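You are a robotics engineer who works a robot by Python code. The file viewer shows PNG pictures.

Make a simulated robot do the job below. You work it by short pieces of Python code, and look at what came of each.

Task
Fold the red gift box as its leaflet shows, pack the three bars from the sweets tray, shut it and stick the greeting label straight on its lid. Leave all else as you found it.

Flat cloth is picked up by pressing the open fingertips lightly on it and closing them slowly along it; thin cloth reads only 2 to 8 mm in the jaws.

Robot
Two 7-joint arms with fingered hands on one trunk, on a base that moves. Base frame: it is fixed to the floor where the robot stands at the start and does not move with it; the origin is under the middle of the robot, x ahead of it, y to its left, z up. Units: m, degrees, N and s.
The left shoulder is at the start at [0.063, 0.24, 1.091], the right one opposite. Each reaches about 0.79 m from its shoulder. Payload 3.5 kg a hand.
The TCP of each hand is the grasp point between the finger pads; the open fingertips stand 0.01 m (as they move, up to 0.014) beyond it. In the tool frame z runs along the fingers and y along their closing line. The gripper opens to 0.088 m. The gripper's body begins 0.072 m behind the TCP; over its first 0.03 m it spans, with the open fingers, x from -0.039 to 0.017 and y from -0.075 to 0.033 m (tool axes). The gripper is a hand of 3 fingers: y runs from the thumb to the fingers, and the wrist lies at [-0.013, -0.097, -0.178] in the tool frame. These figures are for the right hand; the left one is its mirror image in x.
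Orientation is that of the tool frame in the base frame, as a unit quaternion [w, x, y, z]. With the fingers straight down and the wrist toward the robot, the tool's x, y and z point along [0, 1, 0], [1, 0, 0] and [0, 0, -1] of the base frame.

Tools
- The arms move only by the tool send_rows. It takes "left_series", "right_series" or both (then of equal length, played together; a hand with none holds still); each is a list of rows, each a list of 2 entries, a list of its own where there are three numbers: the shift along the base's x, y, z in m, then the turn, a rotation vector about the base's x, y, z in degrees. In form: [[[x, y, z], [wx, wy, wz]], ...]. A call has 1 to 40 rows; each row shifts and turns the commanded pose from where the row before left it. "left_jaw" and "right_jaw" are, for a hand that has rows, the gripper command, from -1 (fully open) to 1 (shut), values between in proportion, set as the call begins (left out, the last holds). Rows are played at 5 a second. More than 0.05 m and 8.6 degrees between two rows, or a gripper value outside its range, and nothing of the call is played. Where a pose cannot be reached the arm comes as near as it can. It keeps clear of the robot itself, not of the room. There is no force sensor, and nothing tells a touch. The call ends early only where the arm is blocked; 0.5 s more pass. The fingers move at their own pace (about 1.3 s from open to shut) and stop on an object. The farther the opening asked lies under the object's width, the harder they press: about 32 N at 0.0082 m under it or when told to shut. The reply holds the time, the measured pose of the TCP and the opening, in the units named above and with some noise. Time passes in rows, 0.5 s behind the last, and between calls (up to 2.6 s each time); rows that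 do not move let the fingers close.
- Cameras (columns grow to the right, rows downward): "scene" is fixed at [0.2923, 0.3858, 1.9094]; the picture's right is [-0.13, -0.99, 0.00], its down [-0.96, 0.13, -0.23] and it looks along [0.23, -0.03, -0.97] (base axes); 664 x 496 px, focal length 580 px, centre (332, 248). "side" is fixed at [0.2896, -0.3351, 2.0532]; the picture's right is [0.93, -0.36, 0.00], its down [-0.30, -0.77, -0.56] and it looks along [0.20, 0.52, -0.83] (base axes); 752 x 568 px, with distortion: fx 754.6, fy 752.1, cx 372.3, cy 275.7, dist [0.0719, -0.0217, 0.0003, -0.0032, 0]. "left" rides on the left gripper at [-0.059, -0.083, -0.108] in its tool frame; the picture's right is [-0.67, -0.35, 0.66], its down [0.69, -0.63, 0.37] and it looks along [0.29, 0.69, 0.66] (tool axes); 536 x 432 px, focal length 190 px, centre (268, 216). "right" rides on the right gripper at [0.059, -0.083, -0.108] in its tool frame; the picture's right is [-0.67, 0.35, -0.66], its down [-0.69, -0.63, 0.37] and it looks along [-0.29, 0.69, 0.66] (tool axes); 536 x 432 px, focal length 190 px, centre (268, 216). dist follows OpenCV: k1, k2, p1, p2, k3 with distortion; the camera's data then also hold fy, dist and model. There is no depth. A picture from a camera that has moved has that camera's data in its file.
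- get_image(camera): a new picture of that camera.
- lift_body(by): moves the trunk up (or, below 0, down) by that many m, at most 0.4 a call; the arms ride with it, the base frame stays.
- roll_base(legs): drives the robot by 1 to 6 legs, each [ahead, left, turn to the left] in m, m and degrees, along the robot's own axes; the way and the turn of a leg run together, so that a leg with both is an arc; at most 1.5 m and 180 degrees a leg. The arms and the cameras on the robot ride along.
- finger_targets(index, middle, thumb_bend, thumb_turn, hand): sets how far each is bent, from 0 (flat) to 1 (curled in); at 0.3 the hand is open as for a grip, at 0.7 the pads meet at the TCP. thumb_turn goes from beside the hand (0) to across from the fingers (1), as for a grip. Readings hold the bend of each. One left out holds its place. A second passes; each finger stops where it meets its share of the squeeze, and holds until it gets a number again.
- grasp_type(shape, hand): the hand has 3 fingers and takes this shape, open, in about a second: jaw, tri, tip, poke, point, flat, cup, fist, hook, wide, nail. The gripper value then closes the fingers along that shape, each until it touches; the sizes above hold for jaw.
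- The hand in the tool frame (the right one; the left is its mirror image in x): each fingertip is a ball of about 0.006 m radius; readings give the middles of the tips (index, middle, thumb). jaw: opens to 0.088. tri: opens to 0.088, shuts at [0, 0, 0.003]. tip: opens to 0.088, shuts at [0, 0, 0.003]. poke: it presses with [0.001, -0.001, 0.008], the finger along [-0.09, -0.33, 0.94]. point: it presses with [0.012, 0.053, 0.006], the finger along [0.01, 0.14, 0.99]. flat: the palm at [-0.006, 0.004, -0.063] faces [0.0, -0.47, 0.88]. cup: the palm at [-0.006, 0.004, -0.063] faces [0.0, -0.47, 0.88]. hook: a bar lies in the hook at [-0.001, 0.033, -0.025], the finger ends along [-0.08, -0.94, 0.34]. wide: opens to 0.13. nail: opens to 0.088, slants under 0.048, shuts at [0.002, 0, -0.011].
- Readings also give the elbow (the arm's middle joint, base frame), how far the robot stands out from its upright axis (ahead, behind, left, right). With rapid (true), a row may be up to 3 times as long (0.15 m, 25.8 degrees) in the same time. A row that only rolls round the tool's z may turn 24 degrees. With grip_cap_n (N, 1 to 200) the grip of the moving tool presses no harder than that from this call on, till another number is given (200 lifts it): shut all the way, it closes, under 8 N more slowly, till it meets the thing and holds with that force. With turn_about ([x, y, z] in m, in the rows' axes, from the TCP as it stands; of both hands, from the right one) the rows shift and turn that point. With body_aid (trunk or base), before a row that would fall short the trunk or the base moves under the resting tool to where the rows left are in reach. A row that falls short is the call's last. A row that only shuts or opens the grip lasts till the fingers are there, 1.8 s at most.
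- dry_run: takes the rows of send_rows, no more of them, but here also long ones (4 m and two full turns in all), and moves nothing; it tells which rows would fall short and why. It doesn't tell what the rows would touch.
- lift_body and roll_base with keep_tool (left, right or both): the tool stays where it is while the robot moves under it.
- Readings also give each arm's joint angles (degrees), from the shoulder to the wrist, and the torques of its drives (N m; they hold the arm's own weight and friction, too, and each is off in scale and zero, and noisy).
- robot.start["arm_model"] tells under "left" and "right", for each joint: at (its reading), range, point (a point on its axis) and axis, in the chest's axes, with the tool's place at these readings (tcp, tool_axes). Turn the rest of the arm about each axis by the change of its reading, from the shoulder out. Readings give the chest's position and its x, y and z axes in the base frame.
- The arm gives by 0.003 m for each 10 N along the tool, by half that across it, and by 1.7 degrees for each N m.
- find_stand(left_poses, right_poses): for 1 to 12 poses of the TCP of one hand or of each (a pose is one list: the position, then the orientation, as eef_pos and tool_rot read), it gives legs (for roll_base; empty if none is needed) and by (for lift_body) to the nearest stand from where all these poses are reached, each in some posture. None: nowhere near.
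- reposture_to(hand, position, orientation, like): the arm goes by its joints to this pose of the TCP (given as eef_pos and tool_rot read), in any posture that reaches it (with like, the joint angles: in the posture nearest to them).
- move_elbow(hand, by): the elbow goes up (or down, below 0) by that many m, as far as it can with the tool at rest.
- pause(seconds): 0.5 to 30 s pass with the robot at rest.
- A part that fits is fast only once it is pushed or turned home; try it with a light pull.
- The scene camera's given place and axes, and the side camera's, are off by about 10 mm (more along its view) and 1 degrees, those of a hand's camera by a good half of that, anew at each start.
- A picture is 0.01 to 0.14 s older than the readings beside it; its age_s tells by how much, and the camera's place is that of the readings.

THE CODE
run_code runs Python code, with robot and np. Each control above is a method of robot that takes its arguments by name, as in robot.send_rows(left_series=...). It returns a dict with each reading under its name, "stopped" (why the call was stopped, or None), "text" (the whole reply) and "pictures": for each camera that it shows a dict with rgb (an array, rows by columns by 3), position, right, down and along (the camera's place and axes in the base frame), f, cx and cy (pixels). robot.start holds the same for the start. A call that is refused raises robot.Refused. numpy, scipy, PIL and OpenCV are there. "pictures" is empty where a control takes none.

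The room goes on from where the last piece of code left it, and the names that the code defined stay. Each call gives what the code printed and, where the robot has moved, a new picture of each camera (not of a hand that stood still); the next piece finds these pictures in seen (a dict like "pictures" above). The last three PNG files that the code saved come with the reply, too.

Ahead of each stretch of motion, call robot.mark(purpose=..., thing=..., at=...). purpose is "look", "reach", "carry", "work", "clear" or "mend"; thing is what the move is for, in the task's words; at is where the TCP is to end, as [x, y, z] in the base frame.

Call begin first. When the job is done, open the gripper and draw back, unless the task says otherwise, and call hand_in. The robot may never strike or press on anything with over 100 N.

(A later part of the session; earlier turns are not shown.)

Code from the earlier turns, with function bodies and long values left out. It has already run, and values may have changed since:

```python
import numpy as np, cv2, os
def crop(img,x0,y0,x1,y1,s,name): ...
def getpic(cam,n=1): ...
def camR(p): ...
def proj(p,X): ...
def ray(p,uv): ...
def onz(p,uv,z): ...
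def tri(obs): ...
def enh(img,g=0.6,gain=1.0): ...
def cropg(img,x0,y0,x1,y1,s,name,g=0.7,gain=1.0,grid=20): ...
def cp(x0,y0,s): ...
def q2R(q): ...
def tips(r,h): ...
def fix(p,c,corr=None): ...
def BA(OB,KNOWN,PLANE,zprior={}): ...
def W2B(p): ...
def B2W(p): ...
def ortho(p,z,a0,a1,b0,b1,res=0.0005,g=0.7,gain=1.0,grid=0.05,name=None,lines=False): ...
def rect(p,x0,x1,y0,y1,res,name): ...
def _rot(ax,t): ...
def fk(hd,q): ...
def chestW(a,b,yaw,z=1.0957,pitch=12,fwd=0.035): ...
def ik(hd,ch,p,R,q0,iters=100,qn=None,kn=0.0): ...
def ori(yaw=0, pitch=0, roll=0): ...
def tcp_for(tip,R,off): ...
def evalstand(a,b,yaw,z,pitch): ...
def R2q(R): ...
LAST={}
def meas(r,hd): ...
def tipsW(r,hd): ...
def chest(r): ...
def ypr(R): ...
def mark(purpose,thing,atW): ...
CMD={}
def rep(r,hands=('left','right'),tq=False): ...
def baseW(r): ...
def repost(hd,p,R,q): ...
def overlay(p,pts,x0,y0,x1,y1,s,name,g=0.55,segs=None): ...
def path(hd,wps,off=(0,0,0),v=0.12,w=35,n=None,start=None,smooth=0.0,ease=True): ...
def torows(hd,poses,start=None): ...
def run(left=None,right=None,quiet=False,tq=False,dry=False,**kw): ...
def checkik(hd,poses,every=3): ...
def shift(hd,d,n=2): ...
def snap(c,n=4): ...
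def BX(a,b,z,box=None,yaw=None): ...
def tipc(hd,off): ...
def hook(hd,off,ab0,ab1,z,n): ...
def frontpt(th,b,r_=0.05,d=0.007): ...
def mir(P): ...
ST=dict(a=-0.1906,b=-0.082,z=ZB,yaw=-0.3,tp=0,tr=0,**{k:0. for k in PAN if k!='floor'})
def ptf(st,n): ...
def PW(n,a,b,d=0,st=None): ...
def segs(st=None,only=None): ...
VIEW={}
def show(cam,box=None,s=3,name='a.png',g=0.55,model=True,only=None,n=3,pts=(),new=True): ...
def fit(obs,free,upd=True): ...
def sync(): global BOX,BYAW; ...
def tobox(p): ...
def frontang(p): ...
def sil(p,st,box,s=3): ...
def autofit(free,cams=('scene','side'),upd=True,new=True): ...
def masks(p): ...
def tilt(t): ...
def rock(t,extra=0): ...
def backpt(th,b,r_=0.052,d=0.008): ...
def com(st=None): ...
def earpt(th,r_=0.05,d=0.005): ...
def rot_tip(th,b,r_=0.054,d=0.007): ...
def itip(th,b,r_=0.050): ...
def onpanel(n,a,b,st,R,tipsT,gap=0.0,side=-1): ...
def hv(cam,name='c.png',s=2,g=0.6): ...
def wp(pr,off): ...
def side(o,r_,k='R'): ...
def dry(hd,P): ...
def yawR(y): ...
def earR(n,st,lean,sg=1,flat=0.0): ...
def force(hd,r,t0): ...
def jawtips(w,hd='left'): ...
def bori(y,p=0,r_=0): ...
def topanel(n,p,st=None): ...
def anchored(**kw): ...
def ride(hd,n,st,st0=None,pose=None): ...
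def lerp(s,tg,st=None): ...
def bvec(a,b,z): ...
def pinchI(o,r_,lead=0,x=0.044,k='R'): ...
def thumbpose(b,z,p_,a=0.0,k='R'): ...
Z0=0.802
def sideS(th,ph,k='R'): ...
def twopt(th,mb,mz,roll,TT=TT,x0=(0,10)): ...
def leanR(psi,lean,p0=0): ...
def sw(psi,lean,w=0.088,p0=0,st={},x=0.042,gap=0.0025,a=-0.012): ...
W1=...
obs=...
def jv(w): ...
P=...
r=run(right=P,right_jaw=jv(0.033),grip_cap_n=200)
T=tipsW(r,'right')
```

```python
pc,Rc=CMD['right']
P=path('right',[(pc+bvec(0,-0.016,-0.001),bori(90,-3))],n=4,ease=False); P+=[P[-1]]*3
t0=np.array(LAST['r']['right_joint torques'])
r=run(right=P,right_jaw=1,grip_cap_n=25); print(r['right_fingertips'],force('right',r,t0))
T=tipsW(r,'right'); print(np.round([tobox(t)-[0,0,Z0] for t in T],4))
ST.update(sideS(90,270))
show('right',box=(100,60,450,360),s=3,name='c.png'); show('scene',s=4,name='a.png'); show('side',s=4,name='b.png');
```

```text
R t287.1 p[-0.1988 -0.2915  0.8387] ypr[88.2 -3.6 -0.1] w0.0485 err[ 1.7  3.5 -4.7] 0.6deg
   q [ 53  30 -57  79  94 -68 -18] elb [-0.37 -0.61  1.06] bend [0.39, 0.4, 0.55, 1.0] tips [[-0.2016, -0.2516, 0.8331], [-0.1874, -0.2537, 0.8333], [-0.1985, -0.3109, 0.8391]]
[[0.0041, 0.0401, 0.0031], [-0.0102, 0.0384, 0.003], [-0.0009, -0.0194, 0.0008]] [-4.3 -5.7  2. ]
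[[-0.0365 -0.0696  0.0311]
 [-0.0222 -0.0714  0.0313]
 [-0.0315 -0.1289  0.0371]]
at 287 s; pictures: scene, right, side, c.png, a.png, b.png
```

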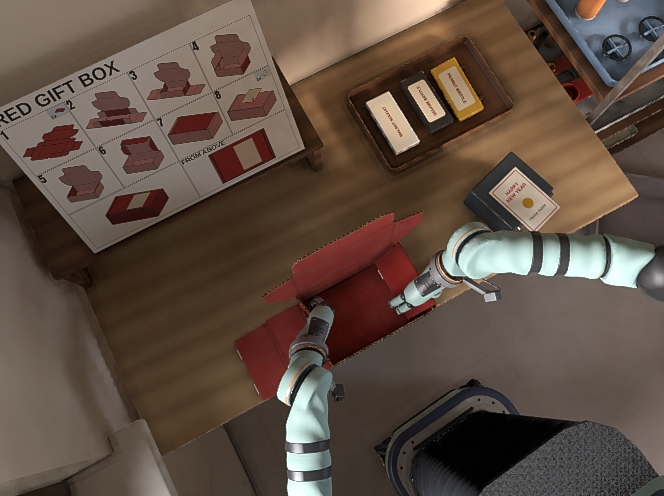

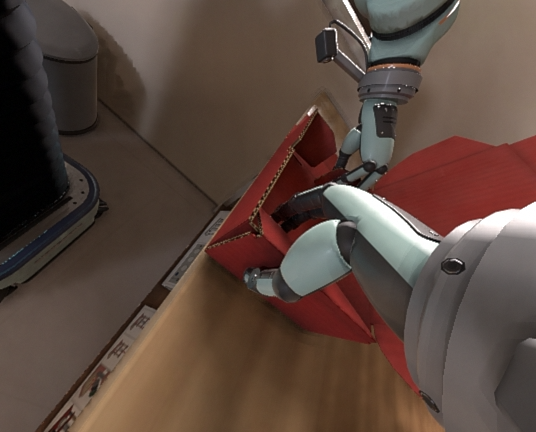

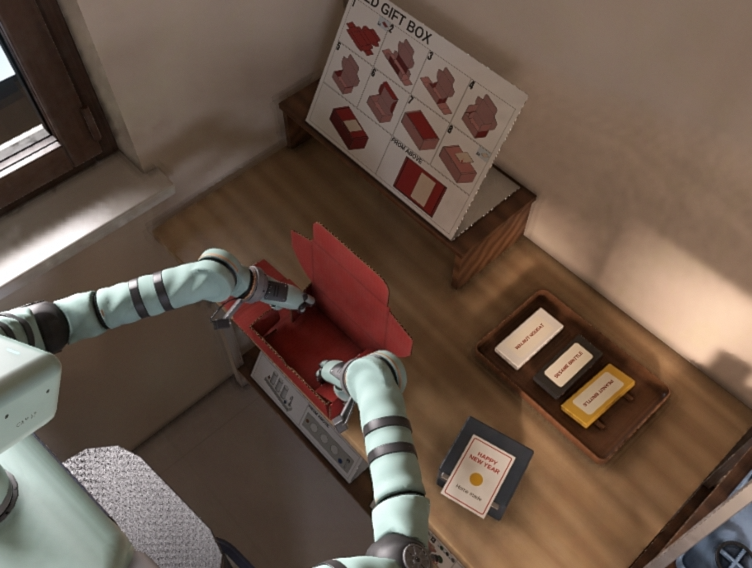

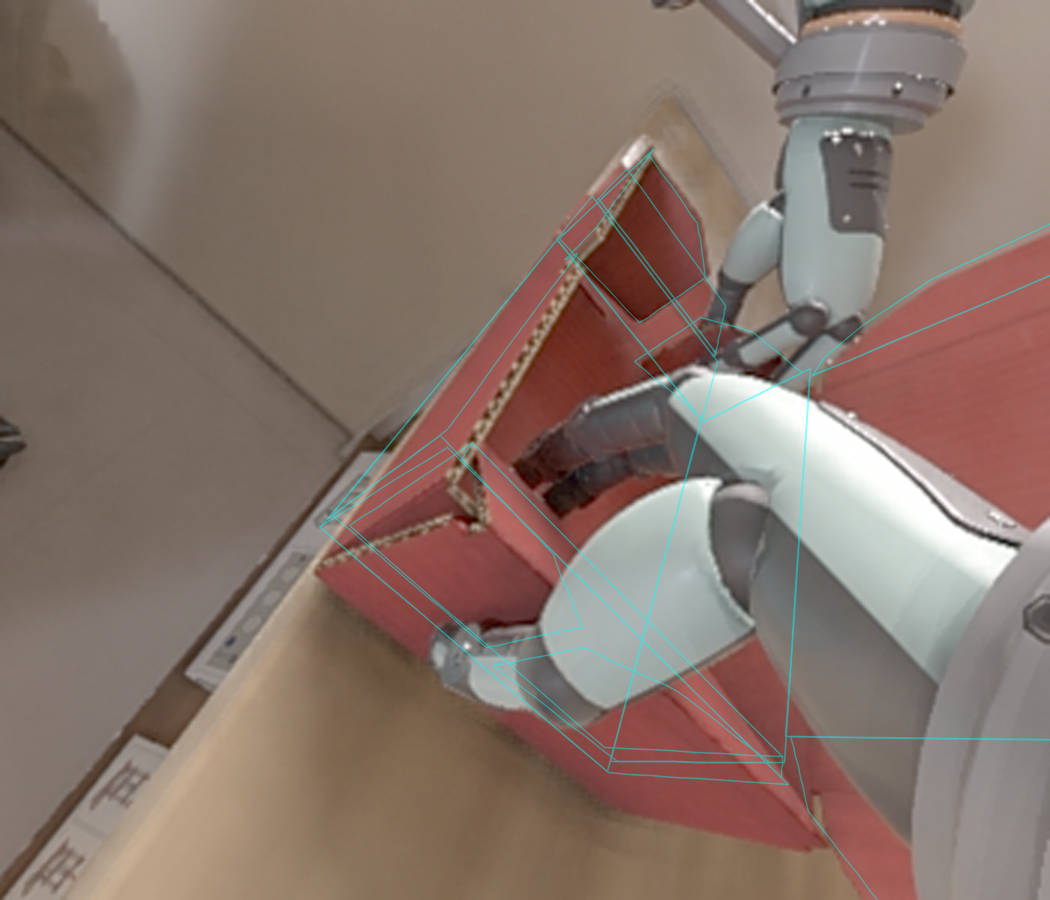

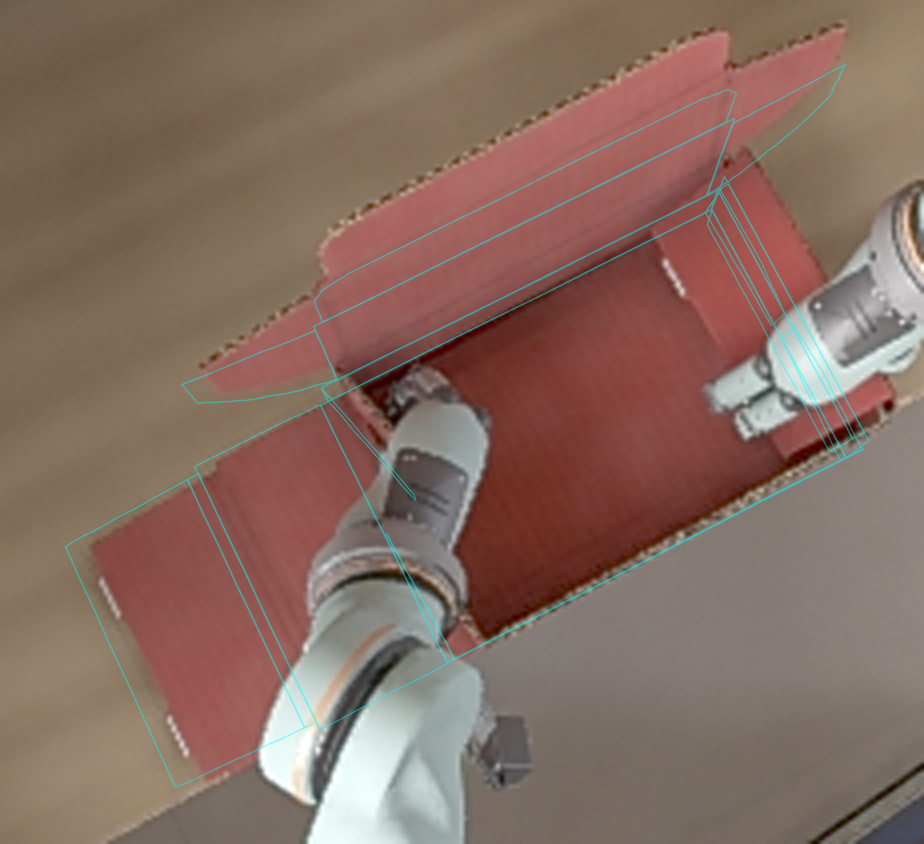

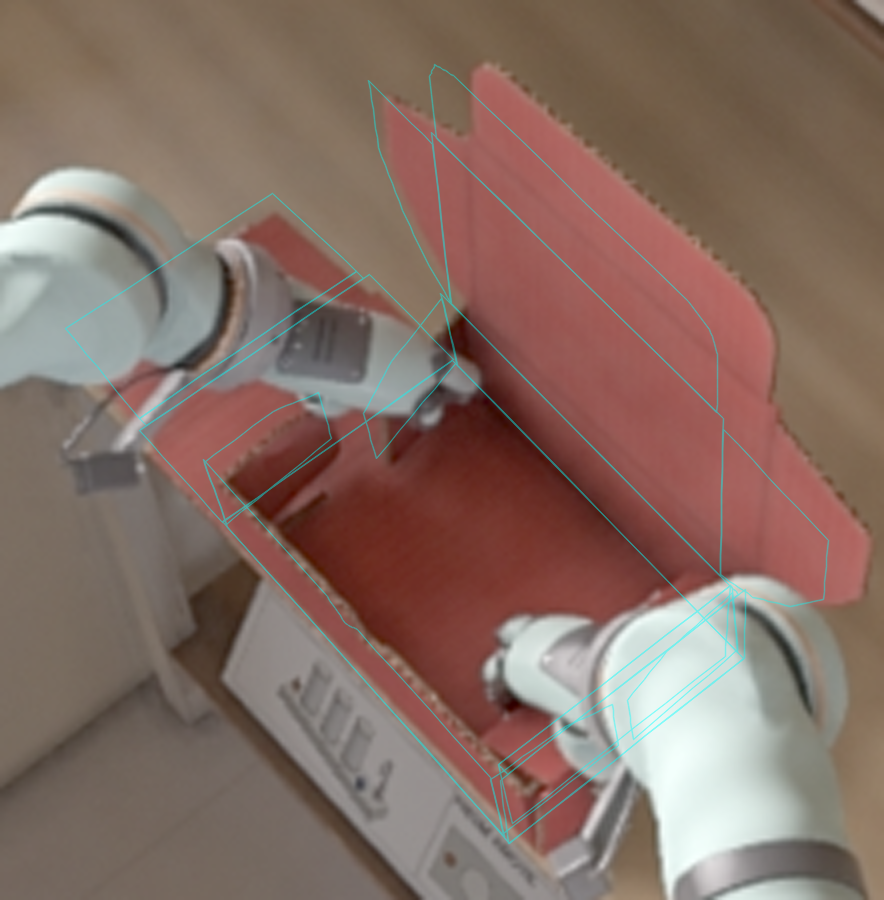

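```python
obs=[('scene',(90,540),'IL',0.0633,0.2495),('scene',(205,780),'IL',-0.0633,0.2495),('scene',(895,402),'OR',-0.07,-0.177),('scene',(745,148),'OR',0.07,-0.177),('scene',(650,233),'IR',0.0633,-0.2495),('scene',(785,462),'IR',-0.0633,-0.2495),
('side',(275,212),'IL',0.0633,0.2495),('side',(222,482),'F',-0.137,0.105),('side',(385,95),'DL',0.246,0.157),('side',(870,535),'DR',0.246,-0.157),('scene',(199,366),'DL',0.246,0.157),('scene',(845,22),'DR',0.246,-0.157),
('right',(650,155),'F',-0.137,0.105),('right',(450,485),'F',-0.137,-0.105),('right',(318,570),'floor',-0.0695,-0.109),('right',(810,850),'OR',0.07,-0.177),('right',(615,808),'floor',0.0695,-0.109)]
fit(obs,['a','b','yaw','F','B','OR','IR']); ST['SR']=ST['IR']=(ST['SR']+ST['IR'])/2; fit(obs,['a','b','yaw','F','B','OR','IR']); sync()
print(ST)
show('right',box=(190,160,310,290),s=8,name='c.png',n=6); show('right',box=(190,160,310,290),s=8,name='b.png',model=False,new=False); show('scene',box=(370,230,470,340),s=8,name='a.png',model=False,n=6)
T=tipsW(r,'right'); print(np.round([tobox(t)-[0,0,Z0] for t in T],4)); print([np.round(topanel('IR',t),4) for t in T[:2]])
for n,a,b in [('FR',-0.132,-0.145),('FR',-0.119,-0.17),('BR',0.132,-0.145)]: print(n,np.round(topanel('IR',PW(n,a,b,0,ST)),4),np.round(tobox(PW(n,a,b,0,ST))-[0,0,Z0],4))
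```

```text
{'a': -0.1587, 'b': -0.1935, 'yaw': 0.1, 'F': 86.9, 'B': 91.9, 'OR': 85.1, 'IR': 54.3} res [-1.7  1.1 -0.8  0.3 -0.3  1.  -0.9  0.1  0.3 -0.3 -0.9 -1.1  0.5 -1.5
 -0.5 -1.5  0.3 -2.4 -1.  -0.6 -1.2  0.3 -0.1  1.6 -0.8  1.1 -2.   1.8
 -0.6  2.4 -3.4  0.2 -0.1 -1. ]
{'a': -0.1587, 'b': -0.1935, 'yaw': 0.0, 'F': 87.0, 'B': 91.9, 'OR': 85.1, 'IR': 71.2} res [-1.7  1.1 -0.8  0.3 -0.3  1.1 -0.9  0.1  0.2 -0.5 -1.  -1.2  0.5 -1.5
 -0.5 -1.5  0.3 -2.4 -1.  -0.6 -1.2  0.3 -0.1  1.6 -0.8  1.1 -2.   1.8
 -0.6  2.3 -3.4  0.2 -0.1 -1. ]
{'a': -0.15869507964068139, 'b': -0.1934777541677442, 'z': 0.802, 'yaw': 0.04922549900091069, 'tp': 0, 'tr': 0, 'F': 86.9714875070871, 'B': 91.89880876685446, 'FL': 87.5536459918667, 'FR': 88, 'BL': 105, 'BR': 88, 'lid': -4, 'DL': -8, 'DR': -5, 'T': 0.0, 'OL': 0.0, 'SL': 0.0, 'IL': 0.0, 'OR': 85.08190436605693, 'SR': 72.15367742428735, 'IR': 71.20881762213111}
[[-0.043  -0.058   0.0311]
 [-0.0288 -0.0602  0.0313]
 [-0.0399 -0.1174  0.0371]]
[array([-0.043 , -0.2462, -0.0125]), array([-0.0288, -0.2446, -0.011 ])]
FR [-0.0329 -0.1891  0.0015] [-0.0329 -0.1064  0.0645]
FR [-0.0072 -0.1972  0.0099] [-0.0072 -0.1073  0.0529]
BR [ 0.0275 -0.1916  0.0038] [ 0.0275 -0.1064  0.0611]
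at 287 s; pictures: c.png, b.png, a.png
```

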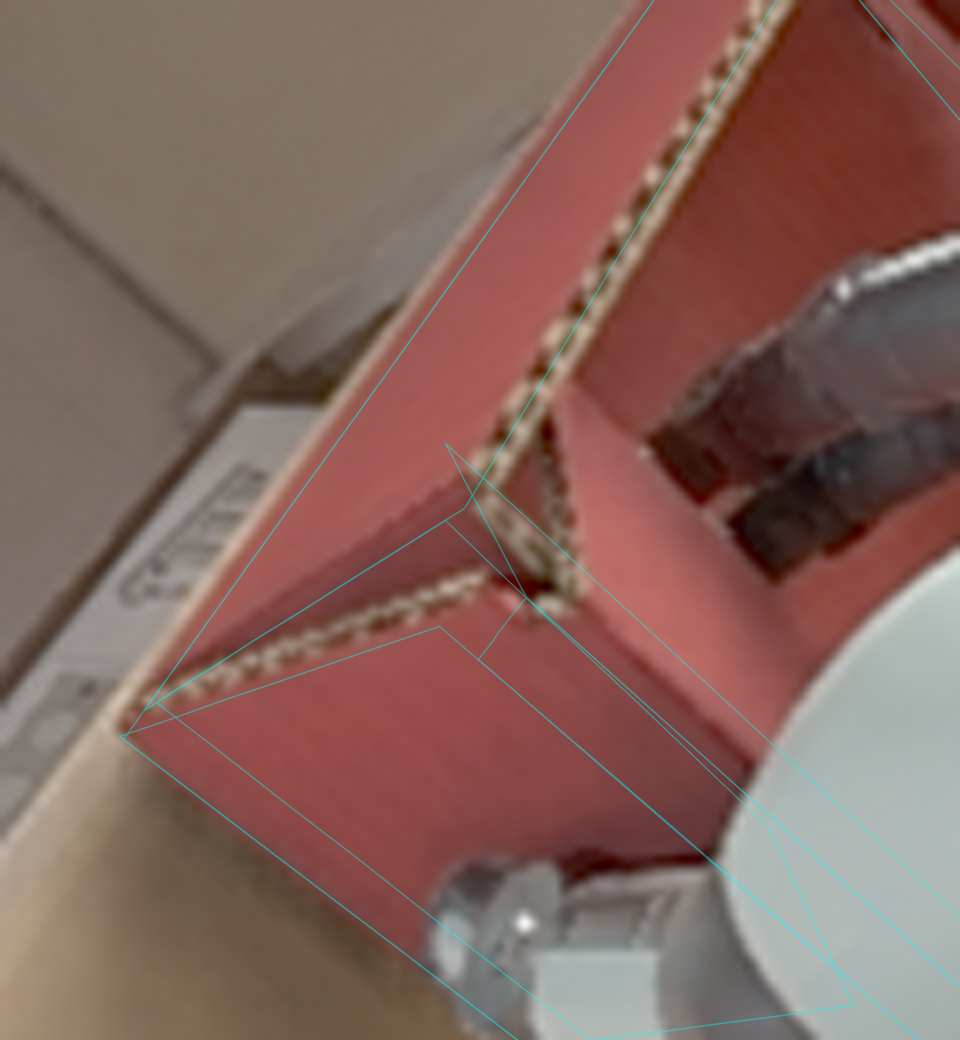

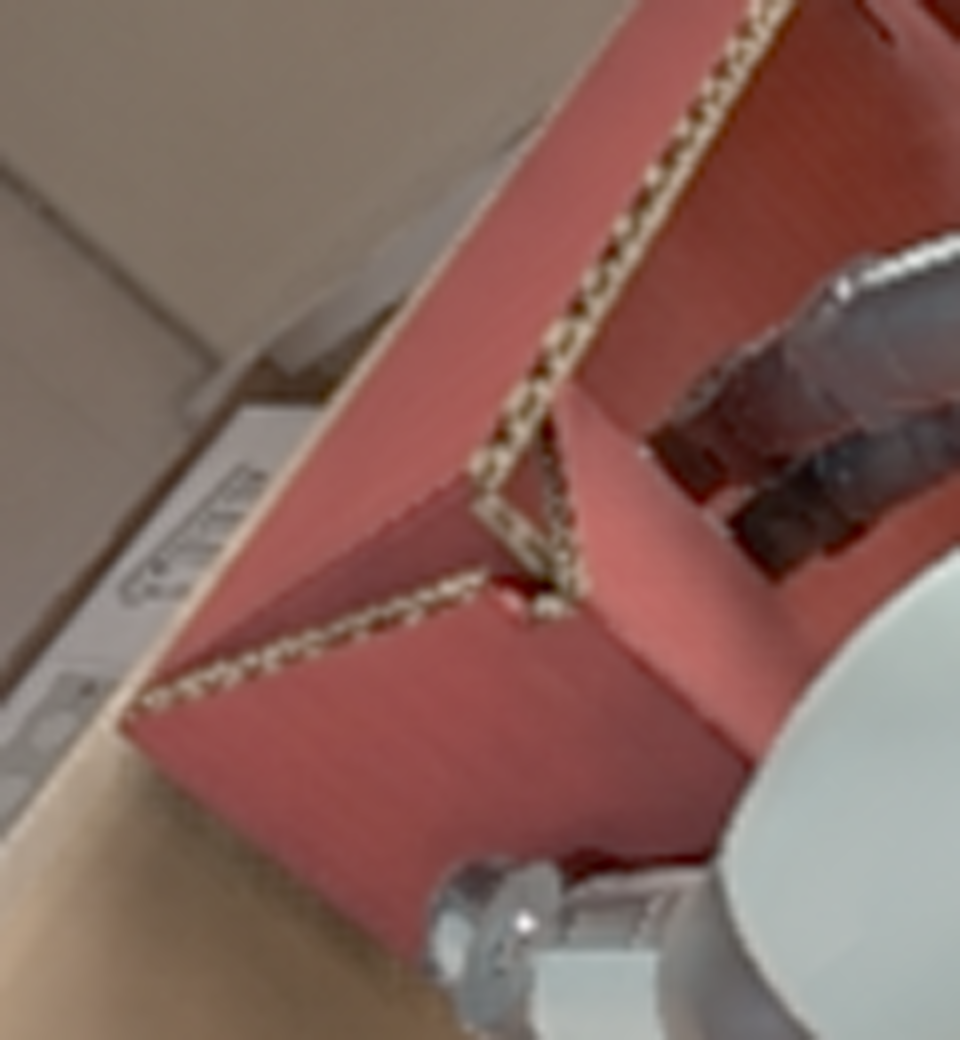

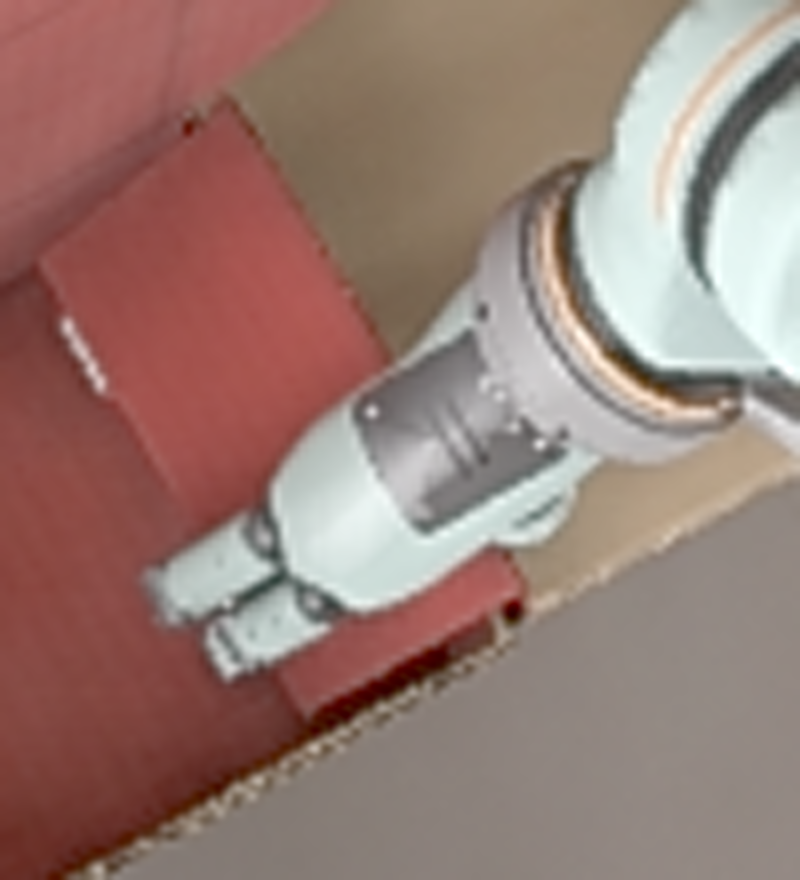

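```python
pR_,cR_=VIEW['right']; pS_,cS_=VIEW['scene']
def dline(cam,pts,A,B):
    p_,c_=VIEW[cam]; u=proj(p_,W2B(np.array([A,B]))); d=(u[1]-u[0])/np.linalg.norm(u[1]-u[0]); n=np.array([-d[1],d[0]])
    return [float((np.array(c_(*x))-u[0])@n) for x in pts]
for th,ph in [(80,205),(82,210),(83,215),(84,220),(85,228)]:
    st=dict(ST,**sideS(th,ph)); A=PW('IR',-0.0633,-0.2495,0,st); B=PW('IR',0.0633,-0.2495,0,st); C=PW('IR',-0.066,-0.183,0,st); D=PW('IR',0.066,-0.183,0,st)
    print(th,ph,np.round(tobox(A)-[0,0,Z0],4),'edge R',np.round(dline('right',[(580,388),(790,620)],A,B),1),'front edge R',np.round(dline('right',[(572,580),(548,410)],C,A),1),'roll R',np.round(dline('right',[(600,620),(750,760)],C,D),1),'edge S',np.round(dline('scene',[(40,262),(305,722)],A,B),1),[np.round(topanel('IR',t,st),4).tolist() for t in T[:2]])
print(np.round(proj(pR_,W2B(T)),1), [cR_(*x) for x in [(680,470),(760,540),(450,930)]])
```

```text
80 205 [-0.0633 -0.0558  0.0425] edge R [6.8 8.8] front edge R [ 6.7 -2.1] roll R [-12.8 -11.9] edge S [3.2 3.3] [[-0.043, -0.2523, 0.0113], [-0.0288, -0.2502, 0.012]]
82 210 [-0.0633 -0.0559  0.0374] edge R [2.8 5.1] front edge R [ 6.6 -0.2] roll R [-9.1 -8.4] edge S [3.6 3.6] [[-0.043, -0.2508, 0.0066], [-0.0288, -0.2489, 0.0075]]
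83 215 [-0.0633 -0.0577  0.0324] edge R [-2.2  0.4] front edge R [6.9 2.5] roll R [-7.4 -6.7] edge S [3.1 3.1] [[-0.043, -0.25, 0.0013], [-0.0288, -0.2481, 0.0024]]
84 220 [-0.0633 -0.0599  0.0277] edge R [-7.3 -4.3] front edge R [6.8 5.8] roll R [-5.7 -5.1] edge S [2.3 2.4] [[-0.043, -0.2487, -0.0038], [-0.0288, -0.2469, -0.0025]]
85 228 [-0.0633 -0.0649  0.0207] edge R [-16.  -12.5] front edge R [ 6.2 12.9] roll R [-4.1 -3.6] edge S [0.4 0.4] [[-0.043, -0.2464, -0.012], [-0.0288, -0.2448, -0.0106]]
[[269.6 220.1]
 [278.8 231. ]
 [249.4 275.1]] [array([274.5 , 218.25]), array([284.5, 227. ]), array([245.75, 275.75])]
at 287 s; pictures: none, as the robot has not moved
```

```python
TT=np.array(LAST['r']['right_fingertips']); pc,Rc=CMD['right']; thW=pc+Rc@TT[2]
P=path('right',[(thW+[0,0,-0.002],bori(89,-17))],off=TT[2],n=4); P+=[P[-1]]*2
r=run(right=P,right_jaw=1,grip_cap_n=14); print(r['right_fingertips'],force('right',r,t0))
T=tipsW(r,'right'); print(np.round([tobox(t)-[0,0,Z0] for t in T],4))
ST.update(sideS(88,240))
show('right',box=(100,60,450,360),s=3,name='c.png'); show('scene',s=4,name='a.png'); show('side',s=4,name='b.png');
```

```text
R t288.6 p[-0.1986 -0.293   0.8347] ypr[ 89.  -16.1  -0.2] w0.0344 err[ 2.1  2.7 -2.1] 0.9deg
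   q [ 60  26 -63  75  93 -77  -8] elb [-0.35 -0.57  1.08] bend [0.5, 0.49, 0.62, 1.0] tips [[-0.202, -0.2665, 0.8244], [-0.1882, -0.2648, 0.8232], [-0.1996, -0.3037, 0.8373]]
[[0.0039, 0.0282, 0.0026], [-0.0099, 0.0304, 0.0032], [0.0008, -0.0111, 0.0005]] [-0.7 -2.3 -1.1]
[[-0.0434 -0.073   0.0224]
 [-0.0296 -0.0713  0.0212]
 [-0.041  -0.1102  0.0353]]
at 289 s; pictures: scene, right, side, c.png, a.png, b.png
```

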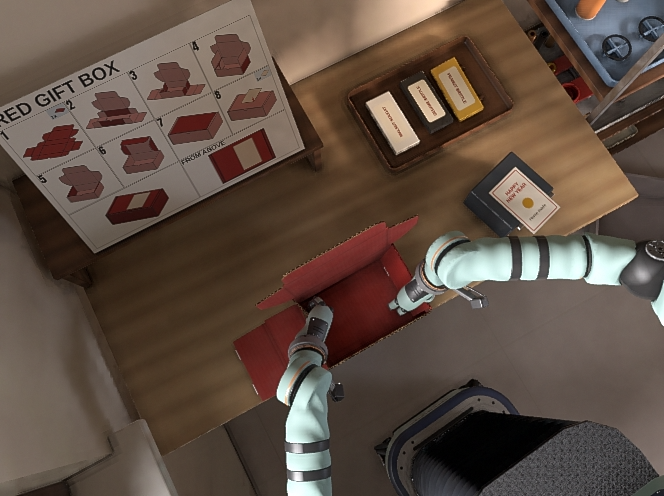

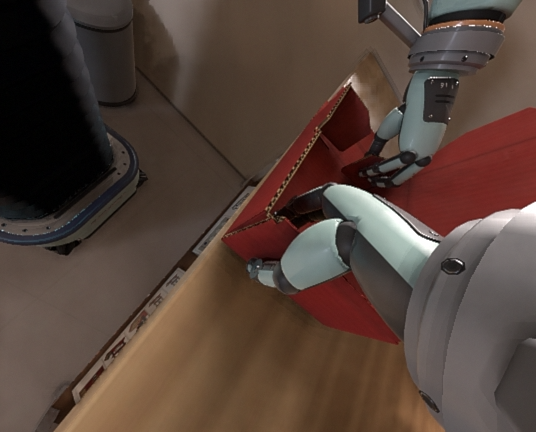

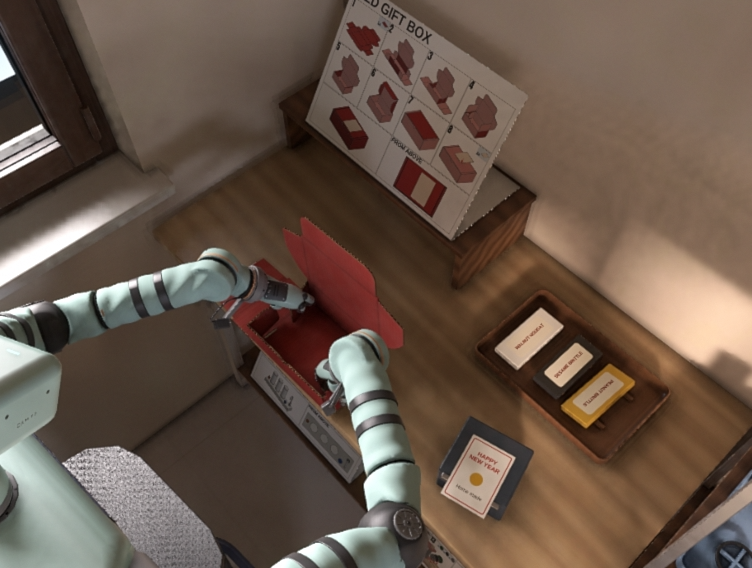

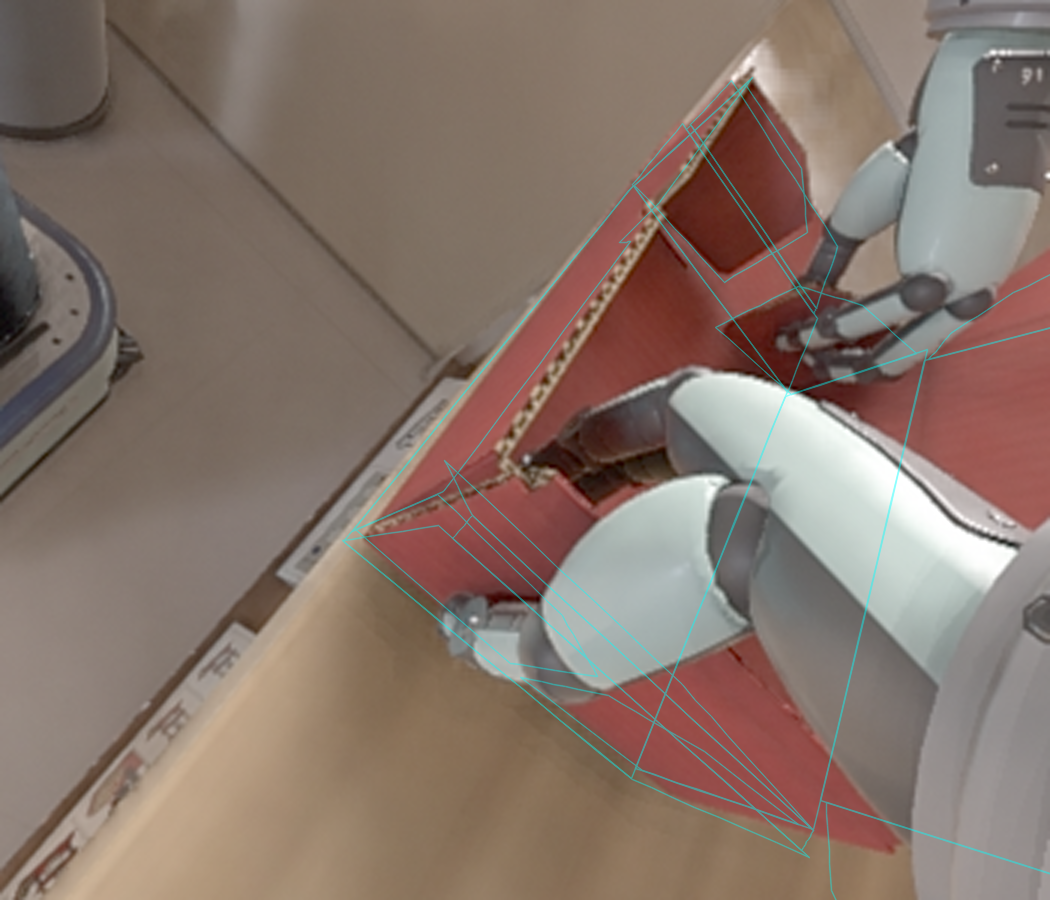

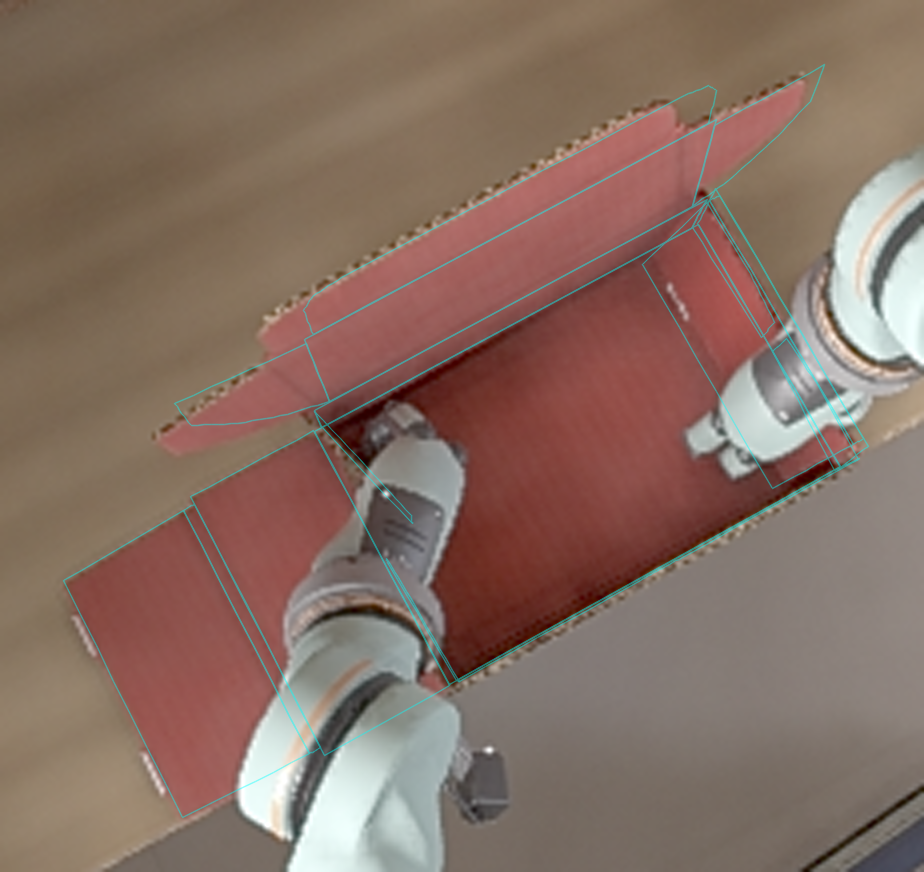

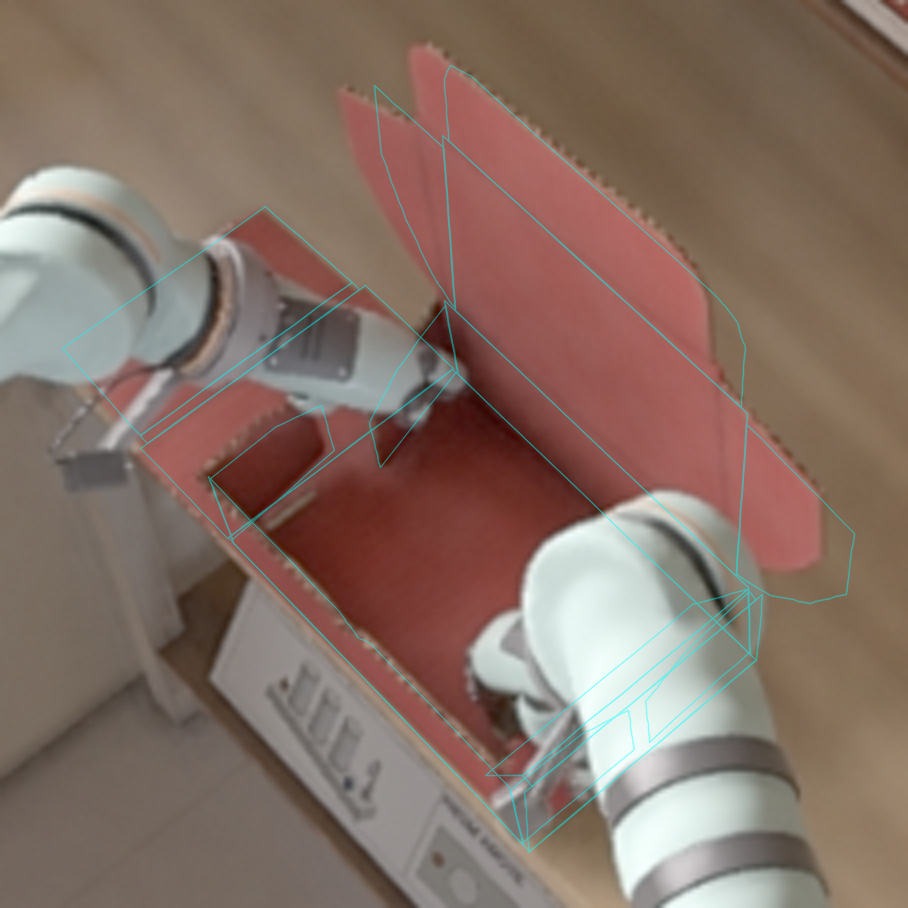

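```python
obs=[('scene',(64,580),'IL',0.0633,0.2495),('scene',(183,817),'IL',-0.0633,0.2495),('scene',(855,447),'OR',-0.07,-0.177),('scene',(705,190),'OR',0.07,-0.177),('scene',(655,262),'IR',0.0633,-0.2495),
('side',(265,207),'IL',0.0633,0.2495),('side',(202,470),'F',-0.137,0.105),('side',(338,88),'DL',0.246,0.157),('side',(823,497),'DR',0.246,-0.157),('scene',(153,435),'DL',0.246,0.157),('scene',(806,77),'DR',0.246,-0.157),
('right',(752,75),'F',-0.137,0.105),('right',(502,462),'F',-0.137,-0.105),('right',(365,537),'floor',-0.0695,-0.109),('right',(893,852),'OR',0.07,-0.177),('right',(665,787),'floor',0.0695,-0.109)]
fit(obs,['a','b','z','tr','tp','yaw','F','B','OR','IR','OL']); print(ST)
print([np.round(PW('floor',a,b,0,ST),4).tolist() for a in(-0.07,0.07) for b in (-0.109,0.109)])
show('right',box=(100,60,450,360),s=3,name='c.png',new=False); show('scene',s=4,name='a.png',new=False);
```

```text
{'a': -0.1586, 'b': -0.1936, 'z': 0.8105, 'tr': -4.7, 'tp': 0.5, 'yaw': 0.3, 'F': 87.9, 'B': 93.7, 'OR': 89.8, 'IR': 81.5, 'OL': 4.8} res [ 0.1  0.5  0.4  0.3  1.1  0.4 -0.3 -0.8 -0.9 -2.  -0.4 -0.1  0.   0.1
  1.  -1.5 -1.1 -1.   0.2  0.4  0.8  0.4  0.5 -0.2  0.5 -0.6 -0.7  0.5
 -2.2 -0.6  1.6  1.6]
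{'a': -0.15859456047850196, 'b': -0.19360884039834161, 'z': 0.8104961317351789, 'yaw': 0.3193294623832857, 'tp': 0.49886510816156926, 'tr': -4.658519052842966, 'F': 87.87659994209126, 'B': 93.74303610775564, 'FL': 87.5536459918667, 'FR': 88, 'BL': 105, 'BR': 88, 'lid': -4, 'DL': -8, 'DR': -5, 'T': 0.0, 'OL': 4.830296094893486, 'SL': 0.0, 'IL': 0.0, 'OR': 89.78886137064465, 'SR': 76.0, 'IR': 81.5010336191983}
[[-0.2281, -0.3026, 0.8187], [-0.2291, -0.0854, 0.801], [-0.0881, -0.3019, 0.82], [-0.0891, -0.0846, 0.8023]]
at 289 s; pictures: c.png, a.png
```

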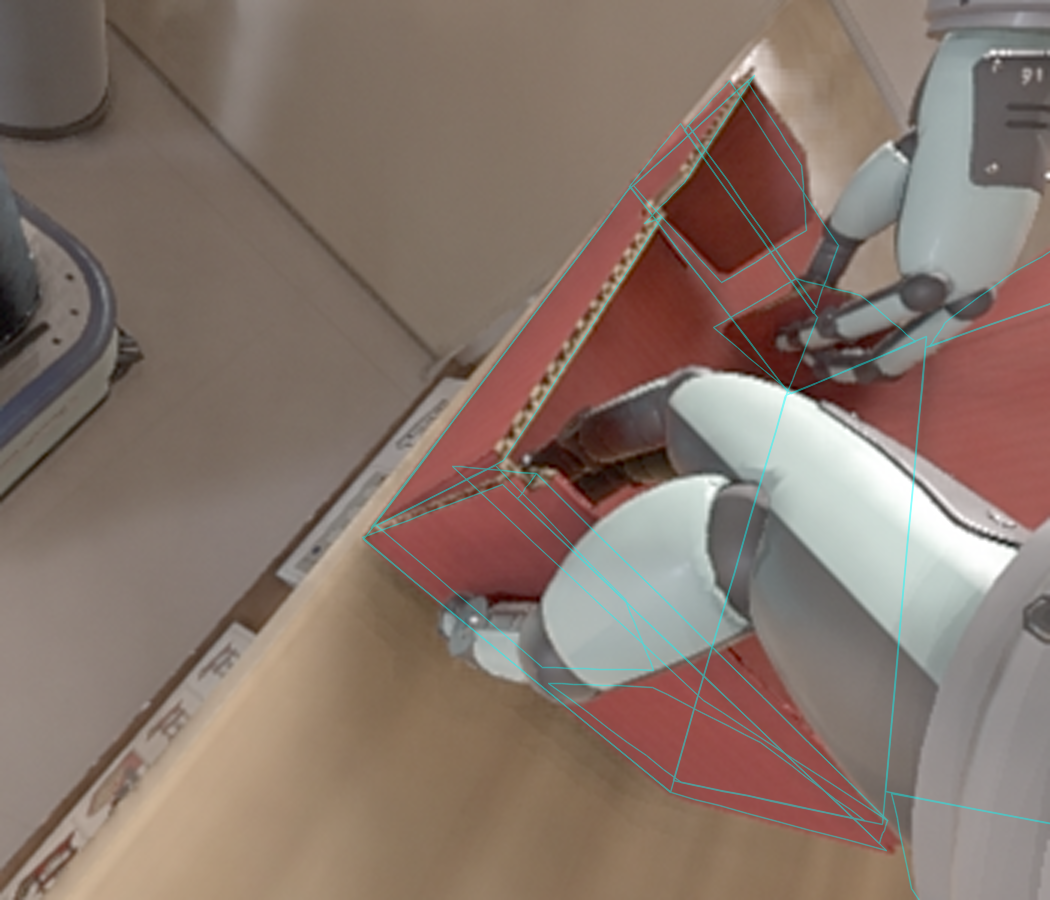

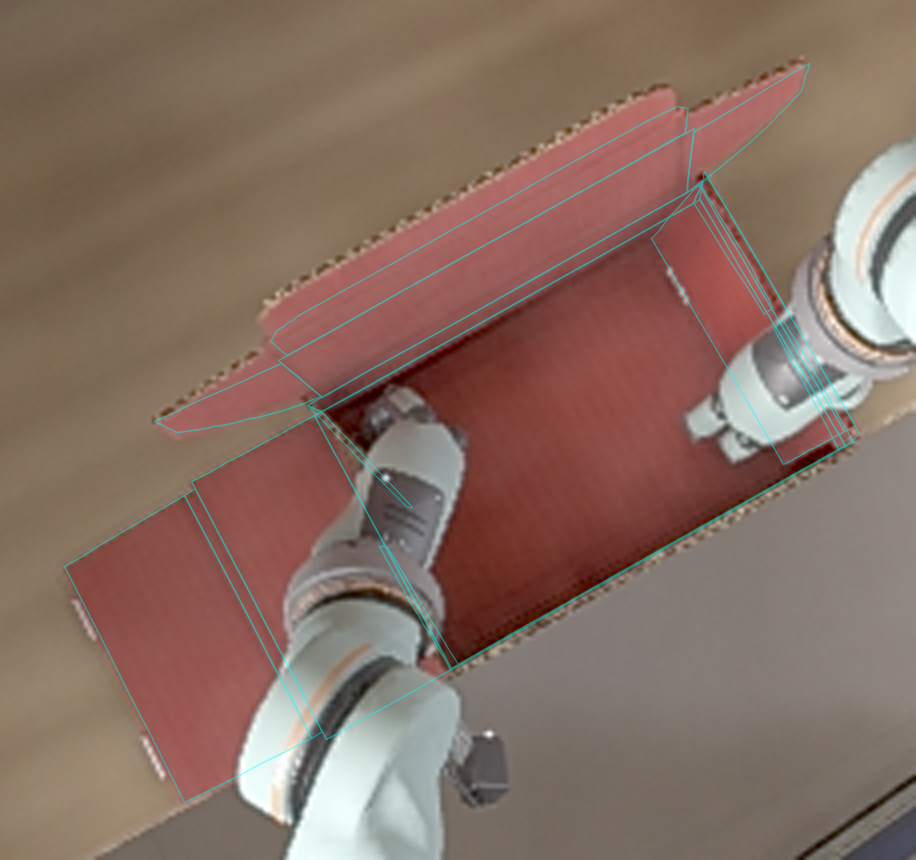

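```python
pc,Rc=CMD['right']
P=path('right',[(pc+bvec(0,-0.004,-0.0135),bori(89,-9))],n=6); P+=[P[-1]]*3
r=run(right=P,right_jaw=1,grip_cap_n=200); print(r['right_fingertips'],force('right',r,t0))
ST.update(z=0.802,tr=0,tp=0,OL=0); sync()
T=tipsW(r,'right'); print(np.round([tobox(t)-[0,0,Z0] for t in T],4))
ST.update(sideS(90,270))
show('right',box=(100,60,450,360),s=3,name='c.png'); show('scene',s=4,name='a.png'); show('side',s=4,name='b.png');
```

```text
R t290.8 p[-0.2003 -0.2993  0.821 ] ypr[89.5 -8.7  0.1] w0.0173 err[ 0.4  0.4 -2.3] 0.3deg
   q [ 54  28 -60  76  94 -71 -18] elb [-0.36 -0.59  1.06] bend [0.6, 0.6, 0.75, 1.0] tips [[-0.2052, -0.2829, 0.8158], [-0.1914, -0.2818, 0.8177], [-0.2007, -0.298, 0.8224]]
[[0.005, 0.0169, 0.0027], [-0.0088, 0.0178, 0.0006], [0.0004, 0.001, -0.0016]] [ 0.1 -0.  -1.2]
[[-0.0471 -0.0891  0.0138]
 [-0.0333 -0.0881  0.0157]
 [-0.0427 -0.1042  0.0204]]
at 291 s; pictures: scene, right, side, c.png, a.png, b.png
```

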